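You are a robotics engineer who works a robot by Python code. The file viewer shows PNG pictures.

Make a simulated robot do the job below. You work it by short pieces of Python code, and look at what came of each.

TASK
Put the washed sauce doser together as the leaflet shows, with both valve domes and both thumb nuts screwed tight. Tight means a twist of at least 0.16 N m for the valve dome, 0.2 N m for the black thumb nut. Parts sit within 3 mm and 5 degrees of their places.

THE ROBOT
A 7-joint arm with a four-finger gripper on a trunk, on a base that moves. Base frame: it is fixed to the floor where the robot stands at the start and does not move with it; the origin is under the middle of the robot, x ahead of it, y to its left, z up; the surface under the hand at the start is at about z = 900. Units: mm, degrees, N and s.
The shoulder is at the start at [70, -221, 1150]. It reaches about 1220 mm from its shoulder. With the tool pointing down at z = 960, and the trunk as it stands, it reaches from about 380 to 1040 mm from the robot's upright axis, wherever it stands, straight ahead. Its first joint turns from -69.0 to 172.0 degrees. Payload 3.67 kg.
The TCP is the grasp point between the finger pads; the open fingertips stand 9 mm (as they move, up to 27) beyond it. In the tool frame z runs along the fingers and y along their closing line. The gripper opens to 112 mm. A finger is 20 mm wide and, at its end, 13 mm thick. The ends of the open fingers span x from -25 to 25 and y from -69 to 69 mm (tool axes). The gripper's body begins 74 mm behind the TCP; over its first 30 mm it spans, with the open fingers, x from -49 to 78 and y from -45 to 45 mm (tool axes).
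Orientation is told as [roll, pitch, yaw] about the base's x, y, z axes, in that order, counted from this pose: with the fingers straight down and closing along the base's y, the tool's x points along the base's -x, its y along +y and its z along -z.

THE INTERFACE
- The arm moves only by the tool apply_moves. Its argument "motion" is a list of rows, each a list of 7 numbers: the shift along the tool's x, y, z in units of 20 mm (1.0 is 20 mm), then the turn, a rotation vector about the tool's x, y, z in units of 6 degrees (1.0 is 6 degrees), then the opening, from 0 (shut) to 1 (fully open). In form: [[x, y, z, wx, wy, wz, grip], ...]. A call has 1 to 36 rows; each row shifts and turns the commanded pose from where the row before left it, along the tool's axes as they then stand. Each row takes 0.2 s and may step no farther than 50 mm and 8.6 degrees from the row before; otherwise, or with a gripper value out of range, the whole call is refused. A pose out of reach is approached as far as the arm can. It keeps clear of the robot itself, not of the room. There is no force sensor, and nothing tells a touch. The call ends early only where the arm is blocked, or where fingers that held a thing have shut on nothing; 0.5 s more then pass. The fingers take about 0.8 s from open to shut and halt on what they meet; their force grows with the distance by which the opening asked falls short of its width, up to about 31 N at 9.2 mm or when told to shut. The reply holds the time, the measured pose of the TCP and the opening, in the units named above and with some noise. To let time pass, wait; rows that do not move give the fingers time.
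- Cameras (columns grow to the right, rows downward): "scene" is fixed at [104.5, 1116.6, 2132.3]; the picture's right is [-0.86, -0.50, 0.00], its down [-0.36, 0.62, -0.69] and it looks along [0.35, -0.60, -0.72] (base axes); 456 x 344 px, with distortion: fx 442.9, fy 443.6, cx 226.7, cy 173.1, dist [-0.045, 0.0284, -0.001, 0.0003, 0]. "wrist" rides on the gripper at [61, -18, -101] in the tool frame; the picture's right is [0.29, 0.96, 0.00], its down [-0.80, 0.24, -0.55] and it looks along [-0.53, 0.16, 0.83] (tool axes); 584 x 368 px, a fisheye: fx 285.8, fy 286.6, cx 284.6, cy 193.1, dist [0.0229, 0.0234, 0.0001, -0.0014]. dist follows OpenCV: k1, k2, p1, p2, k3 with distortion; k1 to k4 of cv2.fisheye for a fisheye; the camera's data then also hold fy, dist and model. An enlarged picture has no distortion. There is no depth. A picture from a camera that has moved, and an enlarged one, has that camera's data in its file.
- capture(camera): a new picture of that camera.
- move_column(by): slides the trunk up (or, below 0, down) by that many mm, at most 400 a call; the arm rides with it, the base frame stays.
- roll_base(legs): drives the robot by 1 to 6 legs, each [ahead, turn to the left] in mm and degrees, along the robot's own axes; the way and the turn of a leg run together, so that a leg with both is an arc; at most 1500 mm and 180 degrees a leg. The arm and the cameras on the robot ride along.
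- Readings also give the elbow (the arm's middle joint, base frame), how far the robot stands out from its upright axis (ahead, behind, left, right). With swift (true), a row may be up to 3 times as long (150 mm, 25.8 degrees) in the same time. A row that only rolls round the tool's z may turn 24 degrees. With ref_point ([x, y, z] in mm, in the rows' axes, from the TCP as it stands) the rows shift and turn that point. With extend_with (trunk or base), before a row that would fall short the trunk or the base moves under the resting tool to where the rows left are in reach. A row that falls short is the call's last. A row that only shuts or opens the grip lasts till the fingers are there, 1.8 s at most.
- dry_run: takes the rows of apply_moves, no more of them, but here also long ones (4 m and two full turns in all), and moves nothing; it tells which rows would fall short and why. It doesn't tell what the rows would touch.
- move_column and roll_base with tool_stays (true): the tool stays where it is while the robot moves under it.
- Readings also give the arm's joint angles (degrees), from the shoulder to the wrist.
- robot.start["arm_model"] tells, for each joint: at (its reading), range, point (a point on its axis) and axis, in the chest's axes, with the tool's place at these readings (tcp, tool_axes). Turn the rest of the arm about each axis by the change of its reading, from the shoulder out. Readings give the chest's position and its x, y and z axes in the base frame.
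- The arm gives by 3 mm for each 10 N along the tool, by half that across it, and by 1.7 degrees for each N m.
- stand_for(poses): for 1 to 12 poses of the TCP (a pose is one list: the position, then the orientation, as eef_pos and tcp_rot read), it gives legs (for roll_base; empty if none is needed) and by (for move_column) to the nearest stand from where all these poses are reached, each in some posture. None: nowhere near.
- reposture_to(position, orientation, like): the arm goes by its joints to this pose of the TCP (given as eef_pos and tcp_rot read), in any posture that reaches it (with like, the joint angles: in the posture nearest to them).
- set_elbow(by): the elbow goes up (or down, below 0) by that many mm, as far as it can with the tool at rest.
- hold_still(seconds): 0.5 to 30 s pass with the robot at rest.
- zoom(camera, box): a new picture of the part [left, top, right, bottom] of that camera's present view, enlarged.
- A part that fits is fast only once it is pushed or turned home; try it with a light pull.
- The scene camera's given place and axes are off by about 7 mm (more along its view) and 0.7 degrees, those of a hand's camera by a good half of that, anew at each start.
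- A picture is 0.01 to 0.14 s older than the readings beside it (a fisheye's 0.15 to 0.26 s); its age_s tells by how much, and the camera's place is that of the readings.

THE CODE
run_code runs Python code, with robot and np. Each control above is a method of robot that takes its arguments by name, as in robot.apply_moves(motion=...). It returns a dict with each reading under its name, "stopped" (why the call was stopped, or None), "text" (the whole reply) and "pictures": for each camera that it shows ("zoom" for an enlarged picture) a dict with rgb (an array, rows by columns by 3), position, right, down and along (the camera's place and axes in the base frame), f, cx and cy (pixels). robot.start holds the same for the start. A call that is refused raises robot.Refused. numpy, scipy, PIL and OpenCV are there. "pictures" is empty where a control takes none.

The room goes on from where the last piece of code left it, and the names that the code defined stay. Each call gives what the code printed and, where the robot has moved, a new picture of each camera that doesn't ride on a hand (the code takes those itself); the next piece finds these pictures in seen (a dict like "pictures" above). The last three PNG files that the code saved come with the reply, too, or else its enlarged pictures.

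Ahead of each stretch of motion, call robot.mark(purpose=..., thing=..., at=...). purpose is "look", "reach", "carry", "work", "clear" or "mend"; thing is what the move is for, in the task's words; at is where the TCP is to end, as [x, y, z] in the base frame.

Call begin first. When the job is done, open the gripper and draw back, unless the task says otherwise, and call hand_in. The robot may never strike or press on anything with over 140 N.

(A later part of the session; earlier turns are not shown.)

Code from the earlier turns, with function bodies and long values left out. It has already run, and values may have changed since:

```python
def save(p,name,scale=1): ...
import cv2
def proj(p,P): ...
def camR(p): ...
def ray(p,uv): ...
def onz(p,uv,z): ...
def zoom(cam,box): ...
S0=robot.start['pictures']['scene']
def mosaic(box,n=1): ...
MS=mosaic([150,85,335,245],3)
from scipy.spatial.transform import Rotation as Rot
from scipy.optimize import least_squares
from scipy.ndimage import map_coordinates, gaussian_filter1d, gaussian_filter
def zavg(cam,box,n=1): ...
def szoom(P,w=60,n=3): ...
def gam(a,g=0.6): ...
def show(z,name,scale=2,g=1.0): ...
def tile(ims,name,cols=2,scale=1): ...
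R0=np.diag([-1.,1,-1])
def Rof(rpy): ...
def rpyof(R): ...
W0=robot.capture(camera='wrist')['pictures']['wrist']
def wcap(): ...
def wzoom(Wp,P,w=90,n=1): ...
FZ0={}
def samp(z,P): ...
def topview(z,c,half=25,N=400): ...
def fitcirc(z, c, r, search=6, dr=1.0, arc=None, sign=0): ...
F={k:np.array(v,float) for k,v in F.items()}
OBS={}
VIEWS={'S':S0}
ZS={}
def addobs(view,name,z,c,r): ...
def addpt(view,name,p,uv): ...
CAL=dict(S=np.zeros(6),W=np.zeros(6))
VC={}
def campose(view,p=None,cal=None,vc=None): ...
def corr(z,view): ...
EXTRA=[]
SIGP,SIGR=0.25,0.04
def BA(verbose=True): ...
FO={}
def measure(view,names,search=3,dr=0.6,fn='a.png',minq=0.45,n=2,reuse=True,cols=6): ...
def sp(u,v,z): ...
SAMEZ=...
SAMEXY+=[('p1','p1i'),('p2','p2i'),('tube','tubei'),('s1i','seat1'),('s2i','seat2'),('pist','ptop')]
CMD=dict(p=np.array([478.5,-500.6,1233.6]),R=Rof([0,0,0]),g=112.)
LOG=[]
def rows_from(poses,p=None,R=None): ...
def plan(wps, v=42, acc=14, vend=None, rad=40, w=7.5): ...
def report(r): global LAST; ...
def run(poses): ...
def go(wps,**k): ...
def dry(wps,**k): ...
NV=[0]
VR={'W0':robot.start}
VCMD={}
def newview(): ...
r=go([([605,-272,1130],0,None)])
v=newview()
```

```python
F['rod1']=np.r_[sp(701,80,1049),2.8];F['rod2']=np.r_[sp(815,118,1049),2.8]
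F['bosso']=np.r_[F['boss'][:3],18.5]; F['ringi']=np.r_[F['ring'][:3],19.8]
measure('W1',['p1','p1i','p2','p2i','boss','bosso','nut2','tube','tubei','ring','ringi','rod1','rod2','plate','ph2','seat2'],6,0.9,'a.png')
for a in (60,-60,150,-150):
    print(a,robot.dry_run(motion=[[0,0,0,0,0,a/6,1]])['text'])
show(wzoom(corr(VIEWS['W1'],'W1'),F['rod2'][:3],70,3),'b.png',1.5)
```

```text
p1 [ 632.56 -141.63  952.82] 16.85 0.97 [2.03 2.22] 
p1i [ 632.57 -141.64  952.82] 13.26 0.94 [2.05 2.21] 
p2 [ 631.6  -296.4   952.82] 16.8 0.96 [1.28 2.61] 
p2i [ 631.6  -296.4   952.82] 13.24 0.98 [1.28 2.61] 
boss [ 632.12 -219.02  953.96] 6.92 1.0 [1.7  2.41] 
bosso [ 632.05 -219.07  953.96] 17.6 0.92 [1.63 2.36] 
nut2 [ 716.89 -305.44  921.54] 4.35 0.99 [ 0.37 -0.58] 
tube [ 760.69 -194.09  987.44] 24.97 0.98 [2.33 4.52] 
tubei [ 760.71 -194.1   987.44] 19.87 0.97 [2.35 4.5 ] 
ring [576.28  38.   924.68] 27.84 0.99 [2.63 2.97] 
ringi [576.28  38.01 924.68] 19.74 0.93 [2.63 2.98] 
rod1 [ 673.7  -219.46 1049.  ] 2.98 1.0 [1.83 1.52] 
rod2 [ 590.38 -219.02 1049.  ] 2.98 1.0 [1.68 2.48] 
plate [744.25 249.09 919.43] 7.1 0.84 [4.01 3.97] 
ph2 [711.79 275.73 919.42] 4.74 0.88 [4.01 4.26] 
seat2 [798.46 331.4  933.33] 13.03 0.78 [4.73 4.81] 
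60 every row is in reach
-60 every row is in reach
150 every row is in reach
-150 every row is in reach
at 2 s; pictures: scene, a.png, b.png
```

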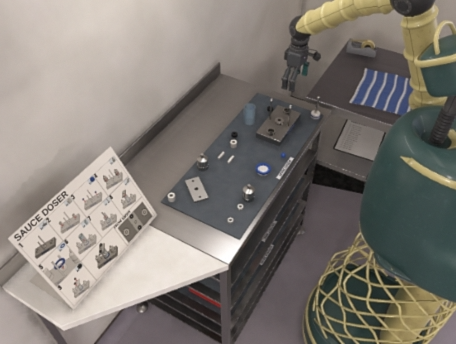

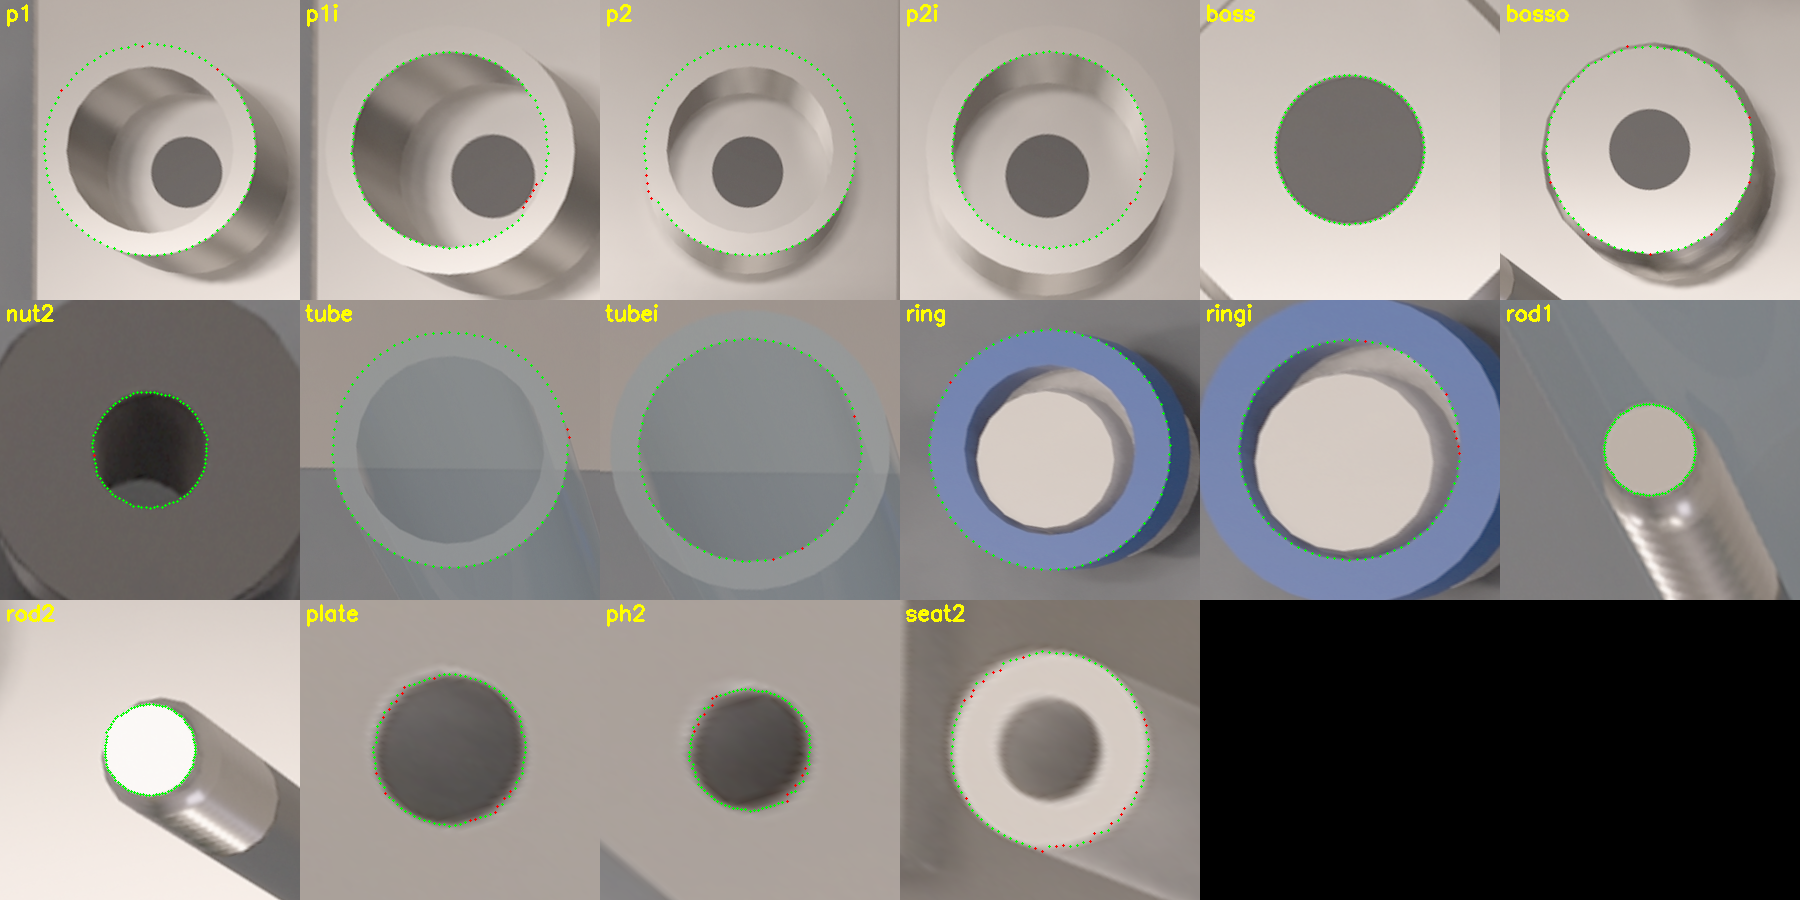

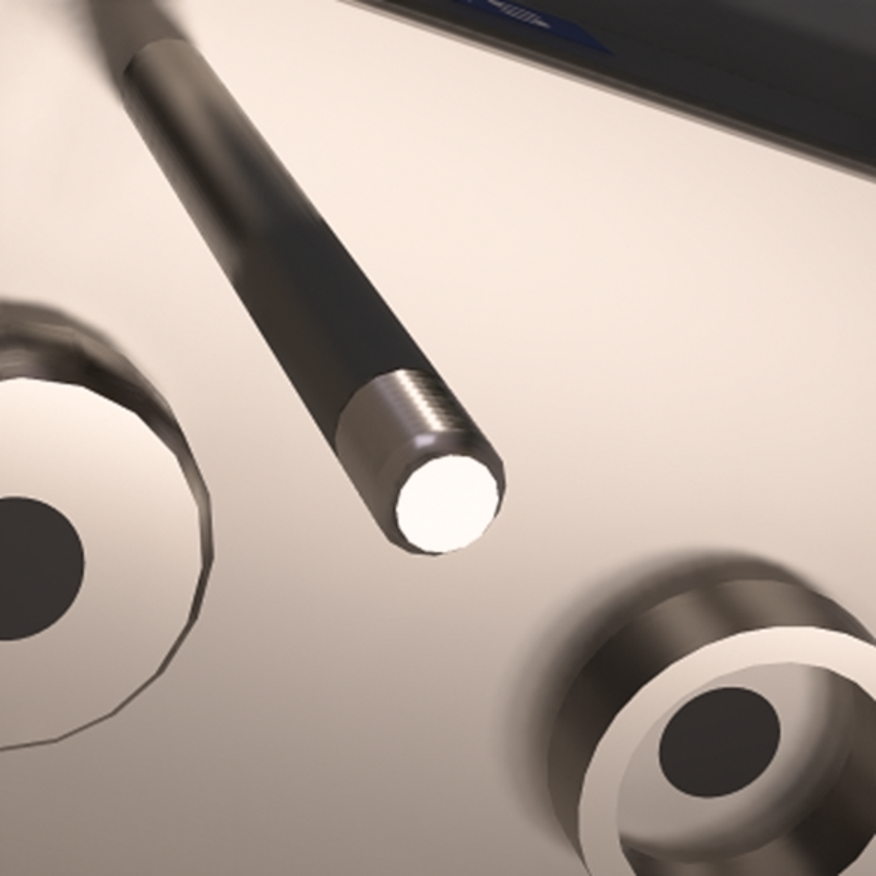

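```python
def fitball(z,c,r=9):
    c=np.array(c,float)
    for it in range(3):
        d=c-z['position']; D=np.linalg.norm(d); d/=D; a=np.cross(d,[1,0,0.]); a/=np.linalg.norm(a); b=np.cross(d,a)
        A=np.linspace(0,2*np.pi,90,endpoint=False); rr=np.arange(1,r+9,0.04) if it==0 else np.arange(r-1.5,r+1.5,0.02)
        P=c+rr[None,:,None]*(np.cos(A)[:,None,None]*a+np.sin(A)[:,None,None]*b)
        s=samp(z,P); g=-gaussian_filter1d(s[...,2]-s[...,0],5,axis=1,order=1); k=rr[g.argmax(1)]
        E=np.stack([k*np.cos(A),k*np.sin(A)],1)
        o=least_squares(lambda q:np.hypot(E[:,0]-q[0],E[:,1]-q[1])-q[2],[0,0,r],loss='cauchy',f_scale=0.1 if it else 1)
        c=c+o.x[0]*a+o.x[1]*b; r=o.x[2]
    return c,r,np.mean(np.abs(o.fun)<.2)
def mball(view,k):
    Wc=corr(VIEWS[view],view)
    if view[0]=='S':
        u=proj(Wc,F[k][:3])[0]; l=int(u[0]-20);t=int(u[1]-15); z=zavg('scene',[l,t,l+40,t+30],5)
    else: z=wzoom(Wc,F[k][:3],80,2)
    ZS[view,k]=z; z=corr(z,view); c,r,q=fitball(z,F[k][:3]); print(view,k,c,r,q)
    if q>.5: addobs(view,k,z,c,r)
mball('S','ball1');mball('W1','ball1');mball('W1','ball2')
for k in [('W0','ball1'),('W0','ball2'),('S','ball2')]: OBS.pop(k)
addpt('S','rod1',MS,(701+930,81+510));addpt('S','rod2',MS,(815+930,119+510))
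SAMEZ+=[('boss','bosso'),('ring','ringi')];SAMEXY+=[('boss','bosso'),('ring','ringi')]
EXTRA.append(lambda cal,vc,f:(f['boss'][:2]-(f['rod1'][:2]+f['rod2'][:2])/2)/0.1)
SIGP,SIGR=0.6,0.06
BA()
robot.mark(purpose='reach',thing='first valve seat',at=[741,-28,945])
r=go([([700,-100,1095],0,80),([740,-29,990],0,44)]); print(r['text'])
v=newview(); show(VIEWS[v],'a.png'); print(VIEWS[v]['position'])
```

```text
S ball1 [539.51 -73.32 919.65] 9.218776149969802 0.9666666666666667
W1 ball1 [541.89 -71.58 921.17] 9.245915994672139 1.0
W1 ball2 [ 781.65 -268.01  920.59] 9.284520900363876 0.9888888888888889
cost 6.93705757590134 
S [ -2.04  -0.03 -14.74  -0.28  -0.05   0.27] [5.01 4.5  6.2  0.13 0.14 0.16] 
W [-0.78 -0.58  0.67 -0.02 -0.03 -0.25] [2.84 2.84 3.64 0.13 0.11 0.14]
W0 [ 0.11  0.23 -0.01  0.06 -0.02 -0.09]
W1 [-0.11 -0.27 -0.01 -0.06  0.02  0.1 ]
ball1 [541.24 -70.64 917.17   9.35] [3.16 2.96 3.6 ] 2
ball2 [ 784.37 -268.68  917.17    9.39] [3.38 3.08 3.6 ] 1
boss [ 632.67 -219.83  951.7     6.97] [3.16 2.94 3.6 ] 2
bosso [ 632.66 -219.84  951.7    17.75] [3.16 2.95 3.6 ] 1
d1 [790.89 131.9  971.56   5.54] [30.06 43.22 50.84] 1
d2 [562.21 182.07 971.56   5.53] [20.2  41.04 50.84] 1
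nut1 [768.1  -79.01 924.29   4.26] [3.31 3.21 3.65] 1
nut2 [ 715.58 -306.4   924.29    4.3 ] [3.25 3.02 3.65] 2
p1 [ 632.86 -141.84  950.53   16.98] [3.16 2.96 3.59] 2
p1i [ 632.86 -141.84  950.53   13.37] [3.16 2.96 3.59] 2
p2 [ 632.48 -297.83  950.54   16.95] [3.18 2.95 3.6 ] 3
p2i [ 632.48 -297.83  950.54   13.35] [3.18 2.95 3.59] 3
ph1 [776.04 223.79 917.71   4.7 ] [3.4  3.43 3.75] 2
ph2 [710.64 276.62 917.7    4.75] [3.4  3.44 3.75] 3
pist [ 526.03 -367.86  928.81   19.23] [3.19 2.92 3.61] 2
plate [743.33 250.07 917.71   7.13] [3.4  3.43 3.75] 3
ptop [ 526.02 -367.87 1015.36    4.  ] [3.18 2.92 3.53] 2
ring [575.52  38.48 922.45  27.98] [3.19 3.06 3.61] 3
ringi [575.52  38.48 922.44  19.86] [3.19 3.06 3.61] 1
rod1 [ 674.73 -219.91 1047.28    3.01] [3.21 2.97 3.53] 2
rod2 [ 590.62 -219.75 1047.28    3.  ] [3.13 2.92 3.53] 2
s1i [742.22 -25.74 931.91   6.87] [3.22 3.28 3.8 ] 1
s2i [797.16 332.1  931.91   6.89] [3.5 3.6 3.8] 1
seat1 [742.22 -25.74 931.91  13.07] [3.22 3.28 3.8 ] 1
seat2 [797.16 332.1  931.91  13.04] [3.5 3.6 3.8] 3
tube [ 760.51 -194.96  987.37   24.98] [3.21 3.04 3.63] 2
tubei [ 760.52 -194.96  987.37   19.87] [3.21 3.04 3.63] 2
w1 [563.83 240.83 915.82  10.08] [3.32 3.32 3.71] 1
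w2 [563.9  310.62 915.82  10.03] [3.38 3.4  3.71] 2
big res {('S', 'rod1'): [0.5, -0.3, 0.7, 0.0]}
t 4.8 stop None cmd [740. -29. 990.] [0. 0. 0.] | eef [740.2, -28.4, 991.5] [0.1, 0.0, 0.0] d [0.2 0.6 1.5] grip 44.5 J [144.3, -12.3, 10.3, 99.9, 5.7, -42.8, 11.5]
time: 4.8
eef_pos: [740.2, -28.4, 991.5]
tcp_rot: [0.1, 0.0, 0.0]
grip_width: 44.5
joint angles: [144.3, -12.3, 10.3, 99.9, 5.7, -42.8, 11.5]
elbow: [395.8, -104.8, 1540.7]
joints allow a turn about the tool's z of: [10.0, -230.0]
trunk travel left (down, up): [-598.0, 242.0]
robot x, y, heading: [-1.9, -0.3, -0.1]
stands out: [803.0, 280.0, 300.0, 301.0]
chest position: [-0.2, -0.1, 1149.7]
chest axes: [[1.0, 0.0001, 0.0], [-0.0001, 1.0, -0.0002], [0.0, 0.0002, 1.0]]
[ 679.2  -48.8 1093.7]
at 5 s; pictures: scene, a.png
```

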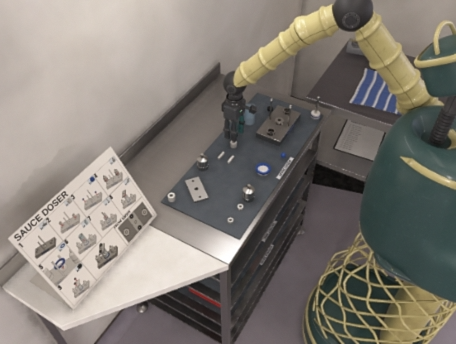

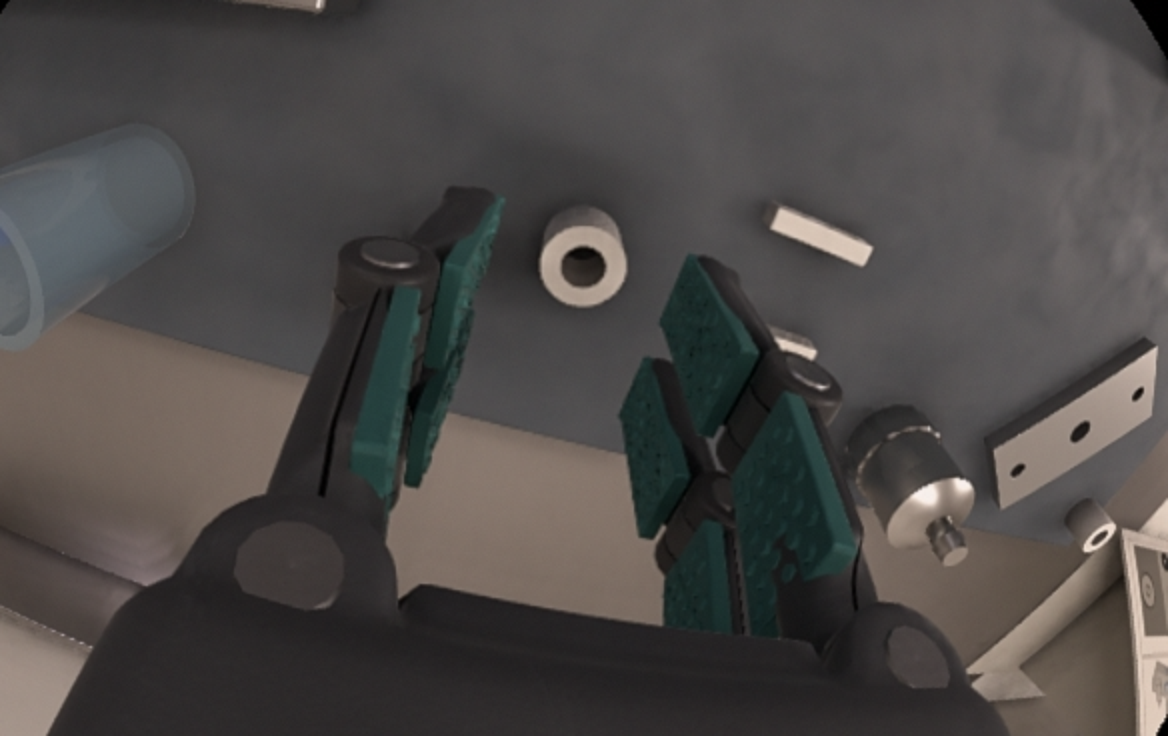

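```python
measure('W2',['seat1','s1i','plate','ph1','ph2','seat2','s2i','d1'],8,0.6,'a.png',cols=4)
BA()
np.set_printoptions(precision=4)
for v in ('W0','W1','W2'):
    Rt=Rof(VR[v]['tcp_rot']); print(Rot.from_matrix(Rt.T@camR(VIEWS[v])).as_euler('xyz',degrees=True), Rot.from_matrix(R0.T@camR(VIEWS[v])).as_euler('xyz',degrees=True),Rt.T@(VIEWS[v]['position']-np.array(VR[v]['eef_pos'])))
np.set_printoptions(precision=2)
Wc=corr(VIEWS['W2'],'W2'); FZ44=zavg('wrist',[225,80,385,240],3); show(FZ44,'b.png',2,0.6)
show(szoom([740,-45,1000],76,4),'c.png',2.5,0.6)
```

```text
seat1 [739.94 -26.82 931.91] 12.94 0.97 [-2.28 -1.08] 
s1i [739.95 -26.77 931.91] 6.92 1.0 [-2.26 -1.03] 
plate [740.95 248.43 917.71] 7.11 1.0 [-2.38 -1.65] 
ph1 [773.66 222.4  917.71] 4.74 1.0 [-2.38 -1.39] 
ph2 [708.35 274.59 917.7 ] 4.75 0.99 [-2.28 -2.03] 
seat2 [794.6  330.15 931.91] 12.97 0.86 [-2.56 -1.95] 
s2i [794.6  330.15 931.91] 6.89 0.91 [-2.56 -1.95] 
d1 [787.2  135.89 971.56] 4.74 0.31 [-3.69  3.99] REJ
cost 8.376951428680583 
S [  0.71  -0.27 -11.63  -0.31  -0.09   0.11] [4.35 4.37 4.72 0.13 0.12 0.11] 
W [-0.46 -0.08  1.18  0.08  0.02 -0.36] [2.83 2.81 3.62 0.1  0.08 0.1 ]
W0 [ 0.27  0.28 -0.03  0.06 -0.03 -0.09]
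W1 [-0.66 -0.41 -0.18 -0.07  0.04  0.1 ]
W2 [ 0.4   0.11  0.19  0.01 -0.   -0.01]
ball1 [540.23 -71.01 917.29   9.33] [3.09 2.84 3.49] 2
ball2 [ 783.11 -268.14  917.29    9.36] [3.23 2.9  3.49] 1
boss [ 631.88 -219.67  951.68    6.96] [3.1  2.85 3.5 ] 2
bosso [ 631.87 -219.67  951.67   17.72] [3.1  2.85 3.5 ] 1
d1 [788.93 131.78 971.16   5.53] [30.05 43.14 50.86] 1
d2 [560.72 181.03 971.16   5.52] [20.2  41.   50.86] 1
nut1 [766.56 -78.67 924.2    4.25] [3.15 3.   3.54] 1
nut2 [ 714.81 -305.92  924.2     4.29] [3.16 2.89 3.54] 2
p1 [ 631.88 -141.84  950.49   16.95] [3.09 2.85 3.49] 2
p1i [ 631.88 -141.84  950.49   13.34] [3.09 2.85 3.49] 2
p2 [ 631.88 -297.52  950.5    16.92] [3.12 2.87 3.49] 3
p2i [ 631.88 -297.52  950.5    13.33] [3.12 2.87 3.49] 3
ph1 [773.94 223.32 917.23   4.73] [3.12 2.95 3.59] 3
ph2 [708.51 275.78 917.21   4.75] [3.12 2.95 3.59] 4
pist [ 525.78 -367.64  928.99   19.2 ] [3.14 2.88 3.5 ] 2
plate [741.19 249.43 917.22   7.12] [3.11 2.95 3.59] 4
ptop [ 525.8  -367.65 1015.46    4.  ] [3.14 2.88 3.46] 2
ring [574.2   37.93 922.41  27.92] [3.08 2.85 3.5 ] 3
ringi [574.21  37.93 922.41  19.82] [3.09 2.85 3.5 ] 1
rod1 [ 673.77 -219.69 1047.36    3.  ] [3.12 2.86 3.46] 2
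rod2 [ 590.02 -219.66 1047.36    3.  ] [3.09 2.85 3.46] 2
s1i [740.87 -26.09 931.28   6.94] [3.1  2.89 3.62] 2
s2i [794.77 331.42 931.28   6.9 ] [3.14 3.02 3.62] 2
seat1 [740.87 -26.1  931.27  12.99] [3.1  2.89 3.62] 2
seat2 [794.77 331.42 931.27  13.  ] [3.14 3.02 3.62] 4
tube [ 759.46 -194.54  987.07   24.93] [3.1  2.88 3.53] 2
tubei [ 759.46 -194.54  987.06   19.83] [3.1  2.88 3.53] 2
w1 [562.07 239.73 915.57  10.06] [3.11 2.92 3.58] 1
w2 [561.98 309.41 915.57  10.01] [3.12 2.94 3.58] 2
big res {('S', 'rod1'): [0.4, -0.6, 0.9, 0.0], ('S', 'rod2'): [0.4, -0.3, 0.5, 0.0]}
[-33.641    0.0464  73.2193] [-33.641    0.0464  73.1193] [  61.3313  -17.893  -102.4   ]
[-33.697    0.0852  73.4625] [-33.5727   0.0178  73.3625] [  60.1072  -17.8715 -100.8642]
[-33.6988   0.0256  73.3168] [-33.7275   0.1214  73.3168] [  61.      -20.2216 -102.2354]
at 5 s; pictures: a.png, b.png, c.png
```

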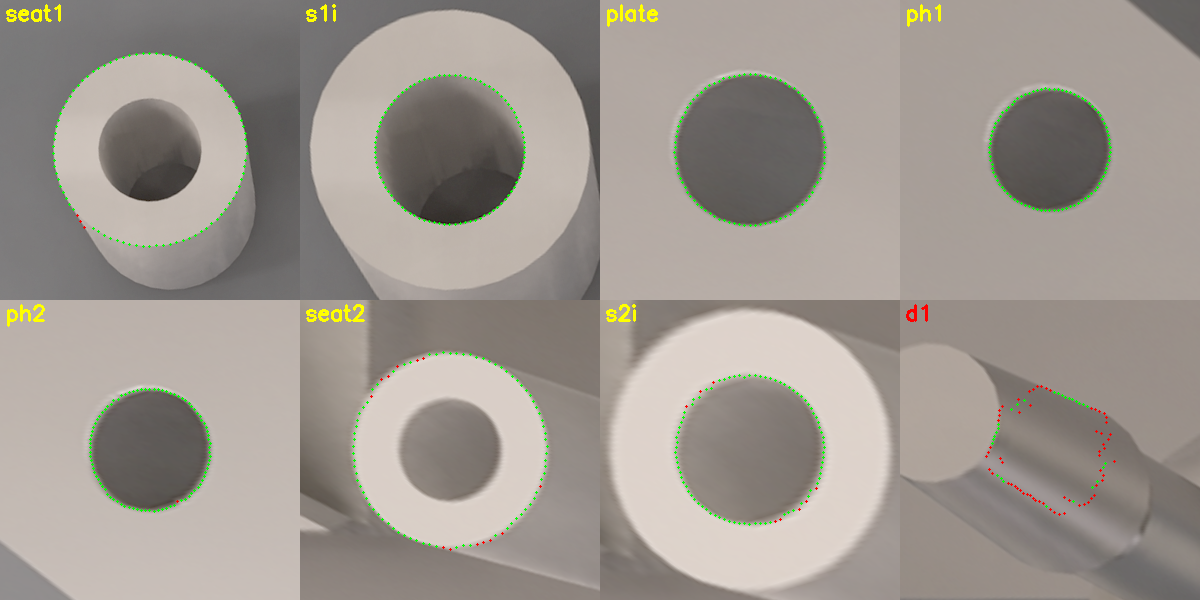

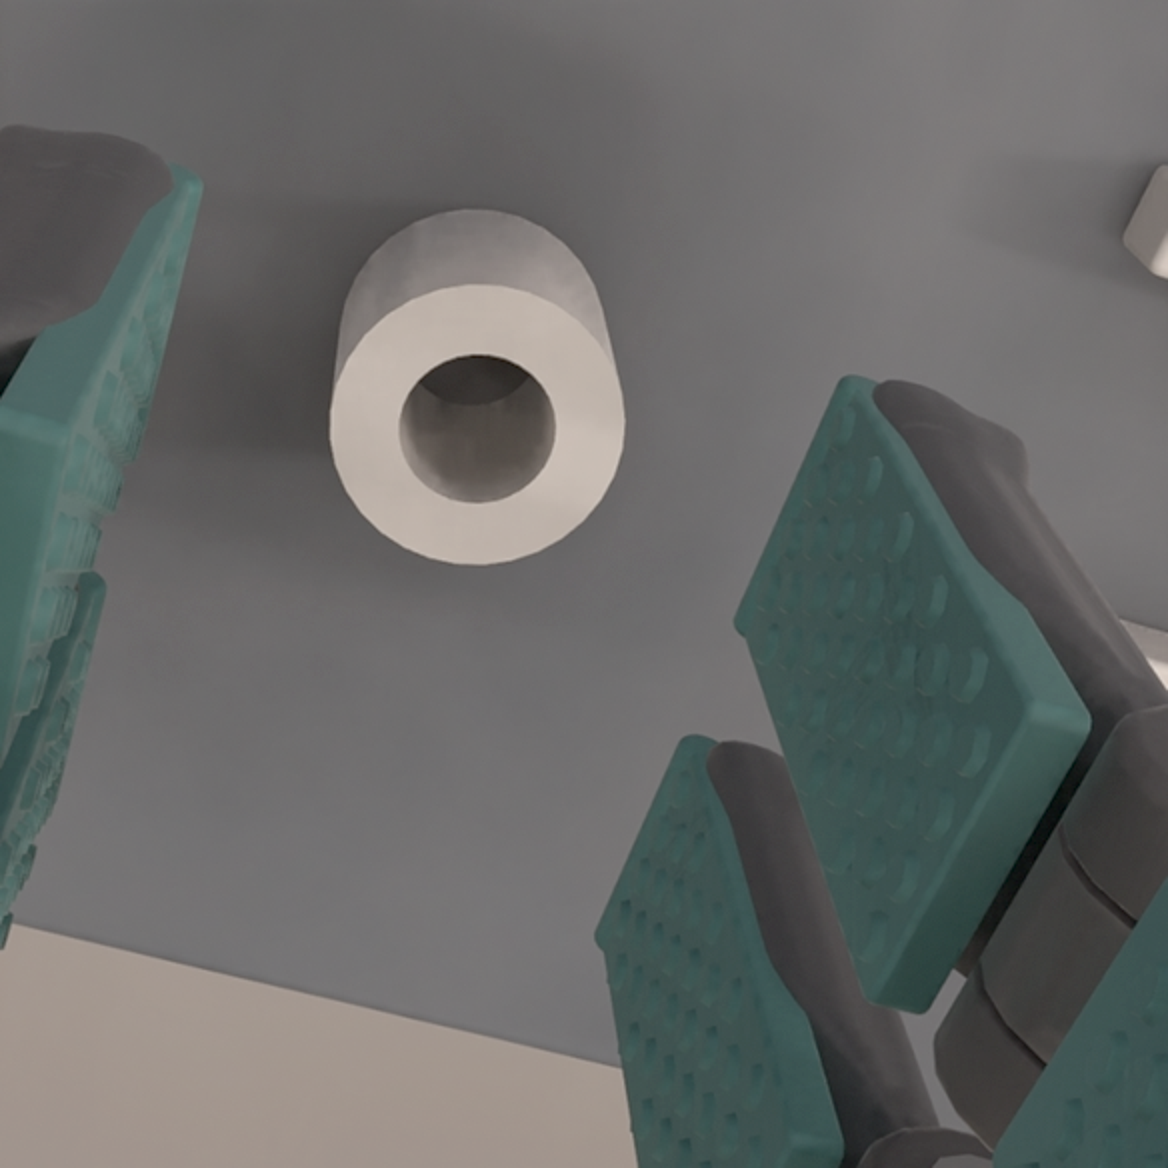

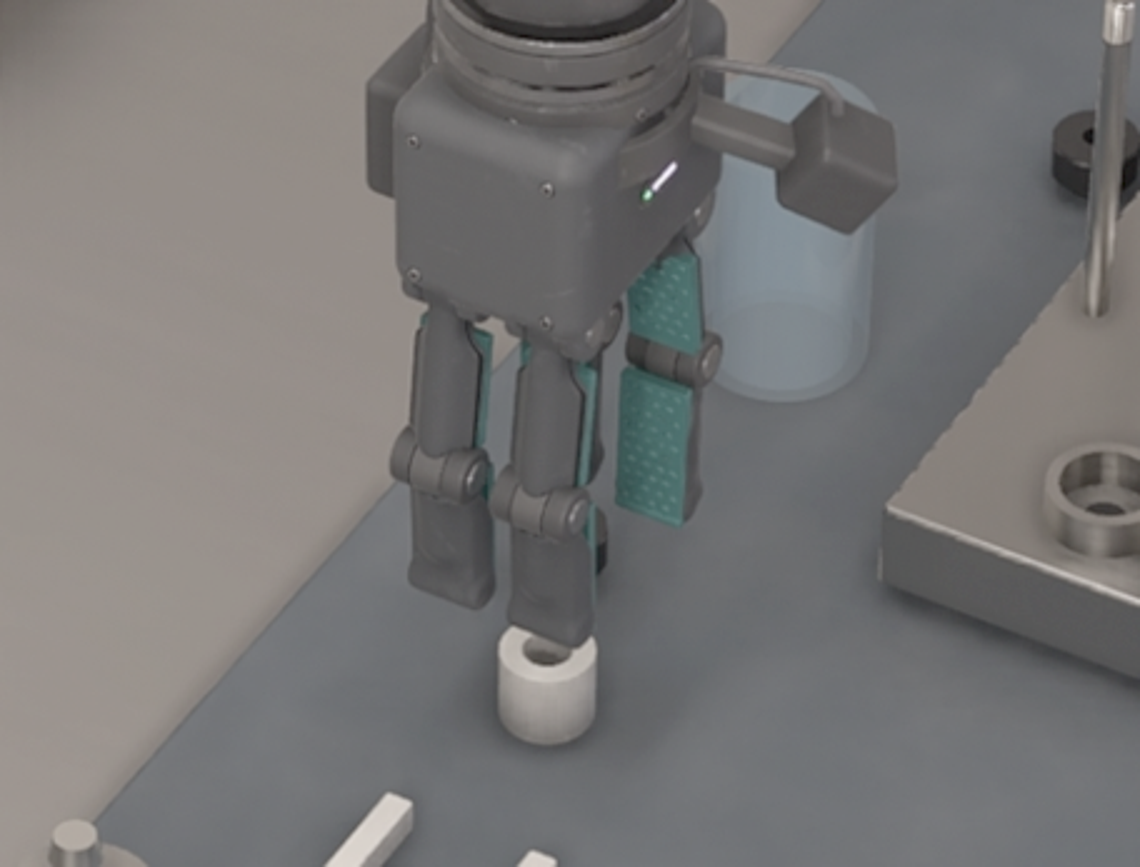

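```python
MR=Rot.from_euler('xyz',[-33.66,0.05,73.27],degrees=True).as_matrix(); MP=np.array([60.8,-18.3,-101.3])
VCMD['W0']=dict(p=np.array([478.5,-500.6,1233.6]),R=R0.copy(),g=112.)
def mount(cal=None):
    c=(cal or CAL)['W']; return MP+c[:3], MR@Rot.from_rotvec(np.radians(c[3:])).as_matrix()
def toolpose(view,vc=None):
    vc=VC if vc is None else vc; p,R=VCMD[view]['p'],VCMD[view]['R']
    if view in vc: p=p+vc[view][:3]; R=Rot.from_rotvec(np.radians(vc[view][3:])).as_matrix()@R
    return p,R
RS0=camR(S0)
def campose(view,p=None,cal=None,vc=None):
    cal=cal or CAL
    if view[0]=='S':
        c=cal['S']; return S0['position']+RS0@c[:3], RS0@Rot.from_rotvec(np.radians(c[3:])).as_matrix()
    mp,mr=mount(cal)
    if view=='T': return mp,mr
    p,R=toolpose(view,vc); return p+R@mp, R@mr
VC.clear(); CAL['W'][:]=0; SIGP,SIGR=0.5,0.06
F['d1'][:3]=sp(281,416,978); F['d2'][:3]=sp(563,602,978)
for k in (('S','rod1'),('S','rod2')): OBS.pop(k)
EXTRA.append(lambda cal,vc,f:np.array([np.linalg.norm(f['rod1'][:2]-f['rod2'][:2])-np.linalg.norm(f['ph1'][:2]-f['ph2'][:2])])/0.1)
BA(False); measure('W2',['d1'],6,0.4,'a.png'); BA()
picks=[(FZ0[1],56,0,[(25,706,177),(5,528,447),(-5,452,563),(-25,310,780)]),(FZ0[-1],-56,0,[(25,745,165),(5,726,505),(-5,717,645),(-25,702,905)]),(FZ44,22,1,[(25,843,373),(5,731,628),(-5,682,733),(-25,593,938)]),(FZ44,-22,1,[(25,205,177),(-5,107,577)])]
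def rf(x):
    out=[]
    for z,y,k,L in picks:
        q=corr(z,'T'); q['position']=x[:3]
        for X,u,v in L:
            XX=np.sign(X)*(15+x[4]*(1 if abs(X)>10 else -1))
            out+=list(proj(q,[XX,y+np.sign(y)*x[5],x[3] if k else 9])[0]-np.array([u/2-.25,v/2-.25]))
    return np.r_[out,x[5]*3]
o=least_squares(rf,np.r_[MP,26,10,0]); print(o.x,o.fun,np.sqrt(np.diag(np.linalg.inv(o.jac.T@o.jac))))
```

```text
d1 [783.93 136.29 976.81] 5.43 1.0 [-0.49 -2.84] 
cost 20.71116273419898 
S [  1.72   0.84 -14.58  -0.34  -0.13  -0.  ] [4.16 4.33 4.58 0.13 0.12 0.11] 
W [-0.71 -0.33  0.9   0.14  0.12 -0.43] [2.81 2.81 3.65 0.09 0.07 0.1 ]
W0 [ 0.36 -0.67 -0.06  0.02 -0.05  0.04]
W1 [-1.05  1.08 -0.96 -0.11  0.07  0.02]
W2 [ 0.7  -0.42  1.    0.09 -0.02 -0.06]
ball1 [539.9  -70.9  915.53   9.35] [2.84 2.83 3.69] 2
ball2 [ 783.63 -267.95  915.53    9.38] [2.98 2.87 3.7 ] 1
boss [ 632.13 -219.74  949.89    6.97] [2.85 2.83 3.71] 2
bosso [ 632.11 -219.74  949.88   17.76] [2.85 2.83 3.71] 1
d1 [785.04 138.2  975.59   5.49] [2.85 2.89 3.75] 2
d2 [557.63 186.65 975.59   5.51] [2.81 2.89 3.75] 1
nut1 [766.62 -77.86 922.51   4.26] [2.91 2.97 3.75] 1
nut2 [ 715.27 -305.95  922.51    4.3 ] [2.91 2.86 3.75] 2
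p1 [ 631.95 -141.73  948.76   16.98] [2.84 2.83 3.7 ] 2
p1i [ 631.94 -141.72  948.76   13.37] [2.84 2.83 3.7 ] 2
p2 [ 632.25 -297.71  948.79   16.96] [2.87 2.84 3.71] 3
p2i [ 632.24 -297.71  948.79   13.36] [2.87 2.84 3.7 ] 3
ph1 [773.43 224.68 915.48   4.74] [2.87 2.91 3.79] 3
ph2 [707.84 277.12 915.48   4.76] [2.86 2.91 3.79] 4
pist [ 525.98 -368.09  927.34   19.25] [2.88 2.85 3.7 ] 2
plate [740.61 250.78 915.48   7.13] [2.86 2.91 3.79] 4
ptop [ 526.01 -368.09 1014.04    4.01] [2.88 2.85 3.67] 2
ring [573.71  38.42 920.71  27.99] [2.84 2.83 3.71] 3
ringi [573.71  38.41 920.7   19.87] [2.84 2.83 3.71] 1
rod1 [ 674.15 -219.69 1045.8     3.  ] [2.86 2.84 3.68] 1
rod2 [ 590.19 -219.85 1045.81    3.  ] [2.84 2.83 3.68] 1
s1i [740.83 -25.1  929.59   6.94] [2.85 2.85 3.81] 2
s2i [794.13 333.03 929.52   6.91] [2.88 2.97 3.81] 2
seat1 [740.83 -25.12 929.57  13.  ] [2.85 2.85 3.81] 2
seat2 [794.13 333.03 929.54  13.02] [2.88 2.97 3.81] 4
tube [ 759.95 -194.26  985.29   24.98] [2.85 2.85 3.75] 2
tubei [ 759.96 -194.26  985.29   19.88] [2.85 2.85 3.75] 2
w1 [561.18 240.66 913.91  10.08] [2.86 2.89 3.78] 1
w2 [560.96 310.49 913.91  10.03] [2.87 2.9  3.78] 2
big res {}
[  61.29  -18.26 -101.25   26.29   10.13    0.47] [-0.97 -0.25 -0.64  1.03 -0.39  1.04  0.36  0.5   0.36 -1.57 -0.03 -0.93  0.35  0.3   0.29  0.66  0.02  0.45  0.11 -0.85  0.62  0.79  0.18 -0.28 -0.48 -0.61
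  0.49  0.22  1.41] [0.11 0.04 0.18 0.17 0.04 0.08]
at 5 s; pictures: a.png
```

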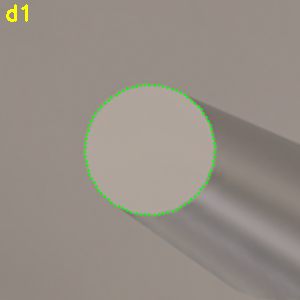

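```python
MPT=[np.array([61.29,-18.26,-101.25])]
EXTRA.append(lambda cal,vc,f:(MP+cal['W'][:3]-MPT[0])/0.05)
def readprior(cal,vc,f):
    out=[]
    for v in vc:
        if v not in RD:
            Rc=camR(VIEWS[v])@MR.T; pc=VIEWS[v]['position']-Rc@MP
            rv=lambda R:np.degrees(Rot.from_matrix(R@VCMD[v]['R'].T).as_rotvec())
            RD[v]=np.r_[(pc+np.array(VR[v]['eef_pos']))/2-VCMD[v]['p'],(rv(Rc)+rv(Rof(VR[v]['tcp_rot'])))/2]
        out.append((vc[v]-RD[v])/np.array([.55]*3+[.08]*3))
    return np.concatenate(out)
RD={}; EXTRA.append(readprior); SIGP,SIGR=2.0,0.15
BA(); print(RD)
def fitz(z,xy,r,z0,z1,half=50,far=False,name=None):
    # height of a circle of known centre and radius, from its arc nearest to (or farthest from) the camera
    d=z['position'][:2]-xy; a0=np.arctan2(d[1],d[0])+(np.pi if far else 0); A=a0+np.radians(np.linspace(-half,half,41)); Z=np.arange(z0,z1,0.05)
    P=np.stack([np.tile((xy[0]+r*np.cos(A))[:,None],len(Z)),np.tile((xy[1]+r*np.sin(A))[:,None],len(Z)),np.tile(Z,(41,1))],-1)
    g=np.linalg.norm(gaussian_filter1d(samp(z,P),4,axis=1,order=1),axis=-1); g=np.median(g,0)
    from scipy.signal import find_peaks
    k,_=find_peaks(g,distance=15); k=k[np.argsort(-g[k])[:4]]
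    return [(round(float(Z[i]),2),round(float(g[i]),2)) for i in k]
print('seat bottom',fitz(corr(FZ44,'W2'),F['seat1'][:2],13,895,935), fitz(corr(ZS['S','seat1'],'S'),F['seat1'][:2],13,895,935))
print('port floor',fitz(corr(ZS['W1','p1'],'W1'),F['p1'][:2],6,925,947,60,True),fitz(corr(ZS['W1','p1'],'W1'),F['p1'][:2],13.37,925,947,60,True))
print('port outer base',fitz(corr(ZS['W1','p1'],'W1'),F['p1'][:2],17,925,952),fitz(corr(ZS['S','p1'],'S'),F['p1'][:2],17,925,952))
print('ring',fitz(corr(ZS['W1','ring'],'W1'),F['ring'][:2],28,900,925))
print('plate',fitz(corr(ZS['S','plate'],'S'),F['plate'][:2],7.13,900,920,50,True))
print('piston',fitz(corr(ZS['S','pist'],'S'),F['pist'][:2],19.25,900,930))
def sideview(z,xy,z0,z1,half=30,s=8):
    d=xy-z['position'][:2]; d/=np.linalg.norm(d); t=np.array([d[1],-d[0]])
    U,Z=np.meshgrid(np.arange(-half,half,1/s),np.arange(z1,z0,-1/s))
    V=np.ascontiguousarray(samp(z,np.stack([xy[0]+U*t[0],xy[1]+U*t[1],Z],-1)).astype(np.uint8))
    for h in range(int(np.ceil(z0/5))*5,int(z1),5):
        y=int((z1-h)*s); cv2.line(V,(0,y),(12,y),(255,255,0),1); cv2.line(V,(half*s-3,y),(half*s+3,y),(255,0,0),1); cv2.putText(V,str(h),(14,y+4),0,.35,(255,255,0),1)
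    return V
zd=corr(wzoom(corr(VIEWS['W2'],'W2'),np.r_[F['d1'][:2],940],110,3),'W2')
tile([sideview(zd,F['d1'][:2],880,985),sideview(corr(ZS['S','nut1'],'S'),F['nut1'][:2],880,985),sideview(corr(ZS['S','pist'],'S'),F['pist'][:2],880,985)],'a.png',3)
```

```text
cost 7.411627593585002 
S [  2.5    0.98 -15.17  -0.3   -0.13   0.07] [3.67 3.67 3.51 0.12 0.12 0.11] 
W [ 0.49  0.04  0.05  0.07  0.07 -0.38] [0.05 0.05 0.05 0.09 0.08 0.1 ]
W0 [-0.01 -0.04  0.19  0.05 -0.03  0.09]
W1 [-1.5   1.64  0.13 -0.14  0.1   0.04]
W2 [ 0.48 -0.42  2.2   0.1  -0.02 -0.03]
ball1 [538.78 -70.18 917.7    9.35] [0.58 0.55 0.77] 2
ball2 [ 782.28 -267.32  917.7     9.38] [0.87 0.56 0.78] 1
boss [ 630.75 -218.98  952.12    6.97] [0.49 0.4  0.74] 2
bosso [ 630.74 -218.99  952.12   17.74] [0.5  0.41 0.75] 1
d1 [783.89 138.42 977.89   5.49] [0.8  0.88 0.85] 2
d2 [556.61 187.25 977.89   5.5 ] [0.86 1.   0.85] 1
nut1 [765.42 -77.61 924.67   4.26] [0.77 1.02 0.92] 1
nut2 [ 713.85 -305.24  924.67    4.3 ] [0.69 0.5  0.92] 2
p1 [ 630.65 -141.02  950.94   16.97] [0.51 0.45 0.71] 2
p1i [ 630.65 -141.02  950.94   13.36] [0.51 0.45 0.71] 2
p2 [ 630.83 -296.94  950.95   16.94] [0.52 0.41 0.71] 3
p2i [ 630.83 -296.94  950.95   13.35] [0.52 0.41 0.71] 3
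ph1 [772.42 224.87 917.83   4.73] [0.9  0.99 1.02] 3
ph2 [706.89 277.32 917.81   4.75] [0.92 1.01 1.01] 4
pist [ 524.68 -367.27  929.4    19.22] [0.53 0.46 0.8 ] 2
plate [739.63 250.97 917.82   7.13] [0.91 1.   1.01] 4
ptop [ 524.69 -367.28 1015.92    4.  ] [0.51 0.46 0.69] 2
ring [572.68  38.97 922.88  27.96] [0.64 0.66 0.81] 3
ringi [572.67  38.97 922.88  19.85] [0.65 0.67 0.81] 1
rod1 [ 672.74 -218.95 1047.93    3.  ] [0.52 0.44 0.57] 1
rod2 [ 588.8  -219.04 1047.93    3.  ] [0.46 0.4  0.57] 1
s1i [739.56 -24.78 931.93   6.93] [0.65 0.58 1.08] 2
s2i [793.16 333.12 931.92   6.9 ] [1.04 1.19 1.08] 2
seat1 [739.56 -24.79 931.92  12.98] [0.65 0.58 1.08] 2
seat2 [793.16 333.12 931.92  13.01] [1.04 1.19 1.08] 4
tube [ 758.46 -193.66  987.61   24.96] [0.61 0.51 0.75] 2
tubei [ 758.47 -193.66  987.61   19.86] [0.61 0.51 0.75] 2
w1 [560.33 241.08 916.13  10.07] [0.92 1.   1.05] 1
w2 [560.17 310.84 916.13  10.03] [0.97 1.06 1.05] 2
big res {}
{'W0': array([-0.19, -0.18,  0.04, -0.  ,  0.01,  0.13]), 'W1': array([-1.1 ,  1.85,  0.7 , -0.08,  0.09,  0.  ]), 'W2': array([ 0.15, -0.4 ,  1.99,  0.09, -0.02, -0.02])}
seat bottom [(931.9, 3.48), (909.4, 2.48), (908.05, 0.3), (910.5, 0.25)] [(931.9, 3.4), (909.2, 2.34), (907.75, 0.93), (906.2, 0.42)]
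port floor [(939.05, 9.74), (945.0, 1.03), (945.75, 0.84), (942.3, 0.8)] [(938.9, 1.09), (932.7, 0.87), (933.45, 0.85), (931.55, 0.77)]
port outer base [(950.95, 10.15), (939.05, 1.5), (932.4, 1.12), (934.4, 0.8)] [(927.8, 3.17), (928.75, 2.74), (950.95, 1.49), (926.85, 1.21)]
ring [(922.8, 7.93), (917.95, 3.65), (914.9, 1.28), (910.05, 0.73)]
plate [(917.7, 5.54), (902.45, 2.36), (908.1, 1.47), (919.1, 0.51)]
piston [(921.7, 5.4), (917.9, 4.42), (909.85, 2.09), (929.35, 1.91)]
at 5 s; pictures: a.png
```

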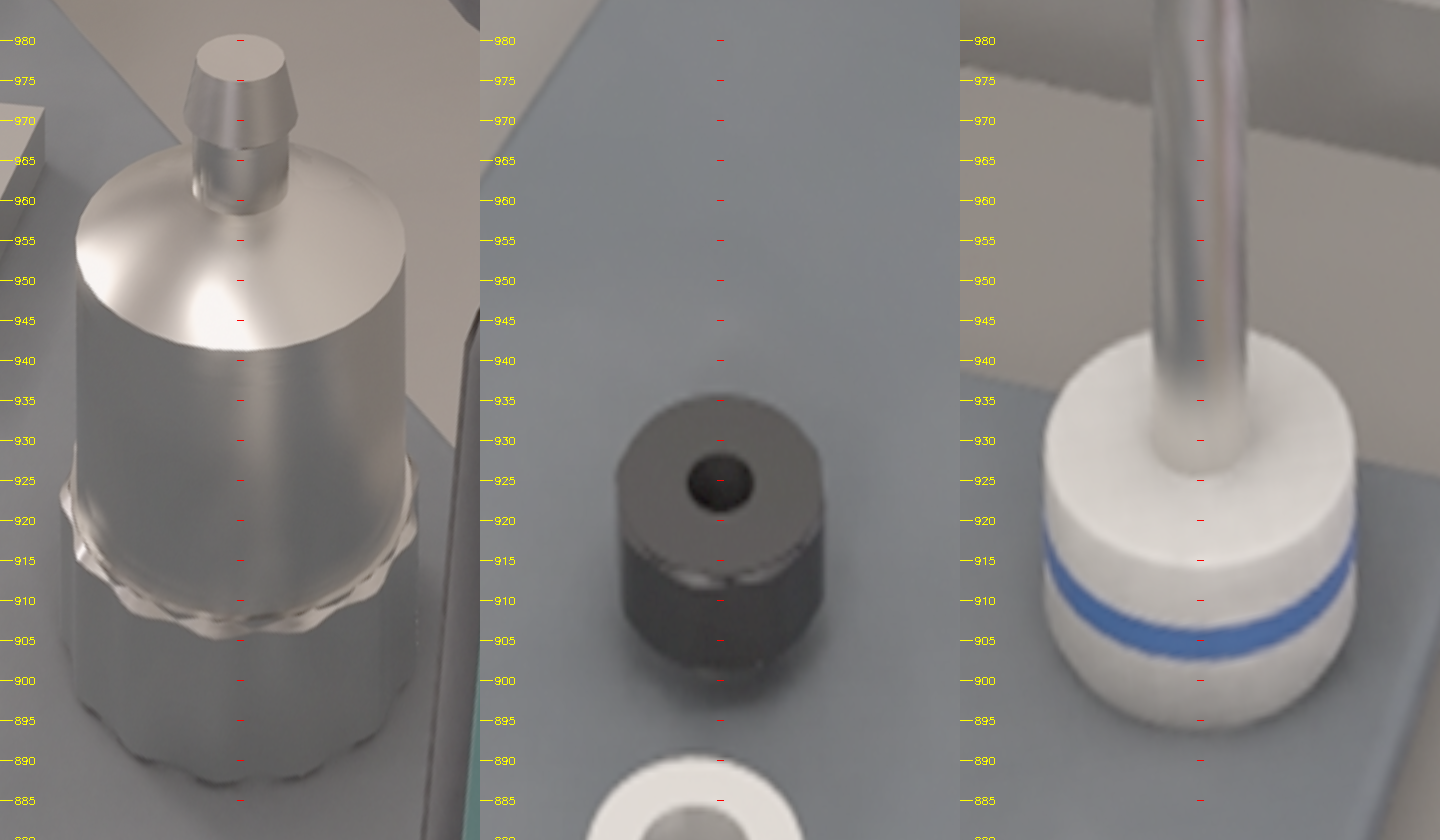

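```python
def grip(g):
    return run([(CMD['p'],CMD['R'],g)])
def off(v): return VC[v][:3].copy()
tgt=np.r_[F['seat1'][:2],949]-off('W2')
robot.mark(purpose='reach',thing='first valve seat',at=tgt.tolist())
P=plan([(tgt,0,44)],v=20,acc=10,vend=5); r=run(P+[(P[-1][0],P[-1][1],0)])
v=newview(); VC[v]=VC['W2'].copy(); show(VIEWS[v],'a.png')
measure(v,['plate','ph1','ph2','seat2','d1','tube'],3,0.4,'b.png')
zh=zavg('wrist',[235,100,345,210],3); show(zh,'c.png',1.5,0.7)
for rr in (13,6.93):
    c,r_,q,V=fitcirc(corr(zh,'T'),[0,0,17],rr,3,0.5); print(c,r_,q)
```

```text
t 6.6 stop None cmd [739.08 -24.37 946.8 ] [0. 0. 0.] | eef [740.2, -23.3, 945.4] [0.3, 0.0, -0.1] d [ 1.12  1.07 -1.4 ] grip 23.2 J [140.8, -13.2, 10.2, 100.2, 6.0, -38.9, 11.7]
plate [741.35 254.23 917.82] 7.21 0.94 [1.73 3.26] 
ph1 [774.64 227.63 917.83] 4.78 0.99 [2.22 2.76] 
ph2 out of view
seat2 [791.99 332.71 931.92] 12.61 0.24 [-1.17 -0.41] REJ
d1 [787.59 141.71 977.89] 5.9 0.43 [3.7  3.29] REJ
tube out of view
[-1.44  0.07 17.  ] 13.244516524798446 0.8333333333333334
[-1.45  0.07 17.  ] 7.076551145220888 0.9444444444444444
at 7 s; pictures: scene, a.png, b.png, c.png
```

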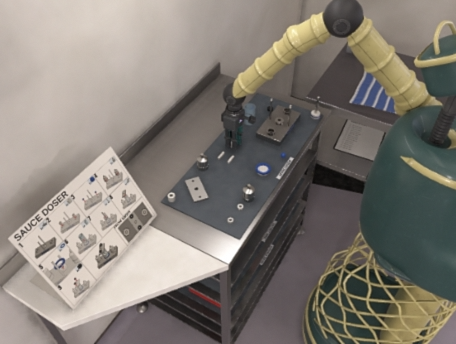

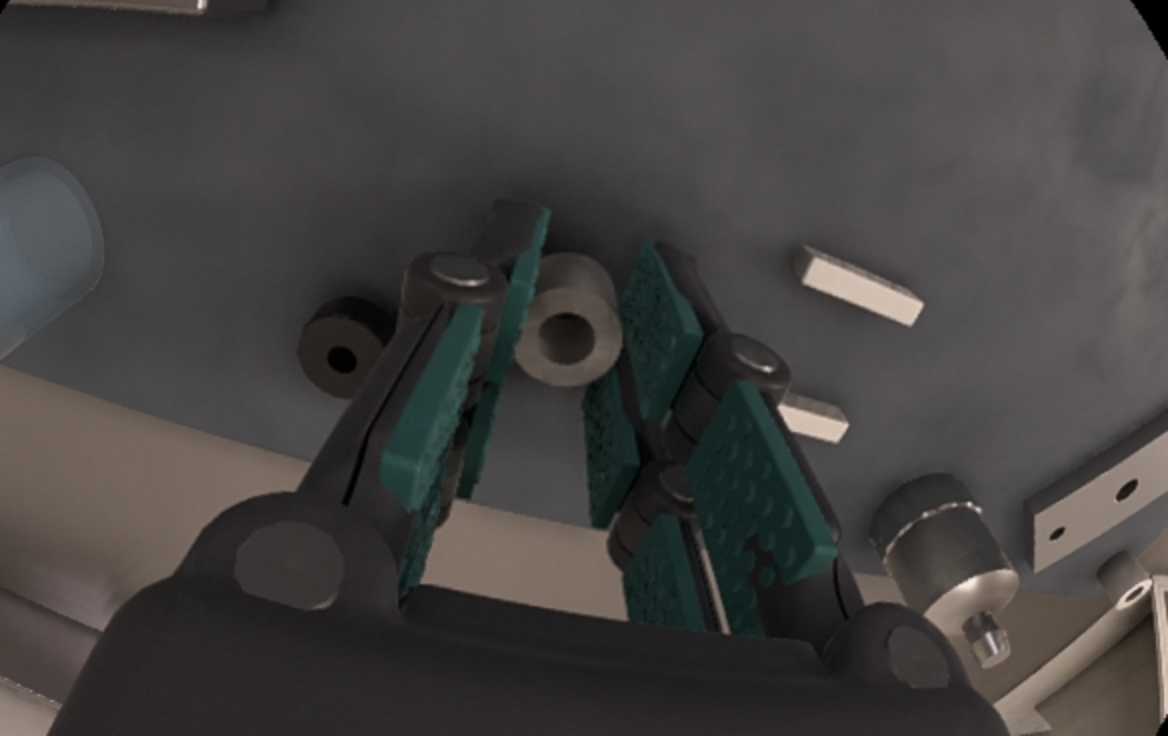

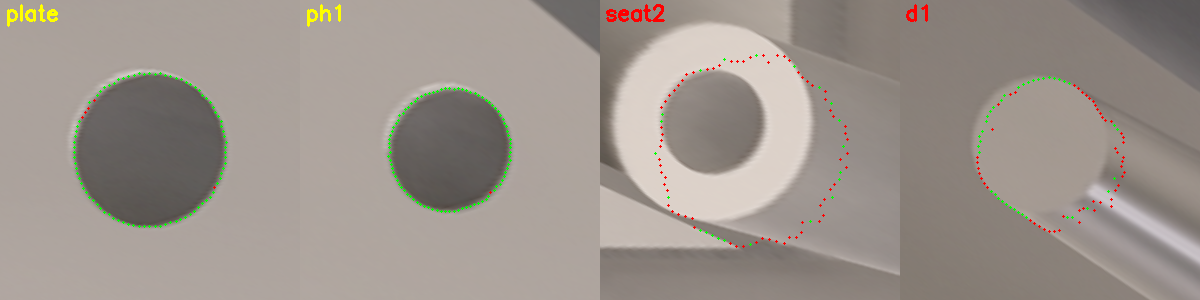

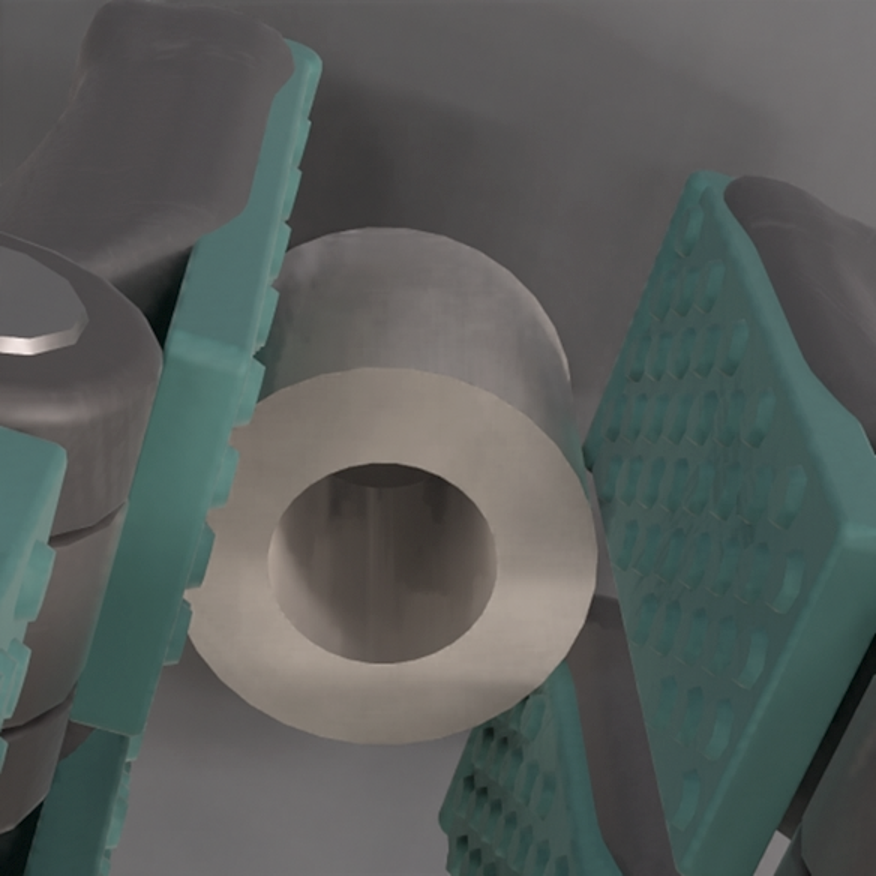

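```python
for k in [k for k in OBS if k[0]=='W3']: del OBS[k]
def held(z,c0,R,search=3,dr=0.5,**k):
    q=corr(z,'T'); c,r,ql,V=fitcirc(q,c0,R,search,dr,**k); c=q['position']+(c-q['position'])*R/r
    return c,ql,V
def locate(v,verbose=True):
    # pose of one view from the known features
    names=[k[1] for k in OBS if k[0]==v]
    def res(x):
        pos,R=campose(v,None,None,{v:x}); out=[readprior(CAL,{v:x},F),x/np.array([2]*3+[.2]*3)]
        for n in names:
            d,a=OBS[v,n]; e=F[n][:3]-pos; D=np.linalg.norm(e); r=np.r_[e-D*(R@d),(a*D-F[n][3])*1.5]/(0.05+D*0.0003); out.append(r/(1+(r@r)/9)**.25)
        return np.concatenate(out)
    o=least_squares(res,VC.get(v,np.zeros(6))); VC[v]=o.x
    if verbose: print(v,'offset',o.x,'sd',np.sqrt(np.diag(np.linalg.inv(o.jac.T@o.jac))),'cost',round(o.cost,1),'readings',RD[v])
robot.mark(purpose='carry',thing='first valve seat',at=[630.7,-141,978])
p=CMD['p']; r=go([([p[0],p[1],1012],0,None),(np.r_[F['p1'][:2],1016],0,None),(np.r_[F['p1'][:2],993],0,None)],vend=4,rad=35)
v=newview(); show(VIEWS[v],'a.png'); locate(v)
zh=zavg('wrist',[235,90,345,200],3); show(zh,'c.png',1.5,0.7); print(held(zh,[0,0,14.6],6.93)[:2],held(zh,[0,0,14.6],12.98)[:2])
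```

```text
t 9.4 stop None cmd [ 630.65 -141.02  993.  ] [0. 0. 0.] | eef [631.2, -140.9, 994.3] [0.3, 0.0, -0.1] d [0.55 0.12 1.3 ] grip 22.8 J [153.1, -4.7, 6.5, 119.2, 2.5, -33.5, 6.0]
W4 offset [ 0.51 -0.8   1.16  0.22  0.03 -0.1 ] sd [0.53 0.53 0.53 0.07 0.07 0.07] cost 1.2 readings [ 0.55 -0.86  1.24  0.26  0.04 -0.11]
(array([ 0.18, -0.22, 14.78]), np.float64(0.8666666666666667)) (array([ 0.1 , -0.17, 14.96]), np.float64(0.7))
at 9 s; pictures: scene, a.png, c.png
```

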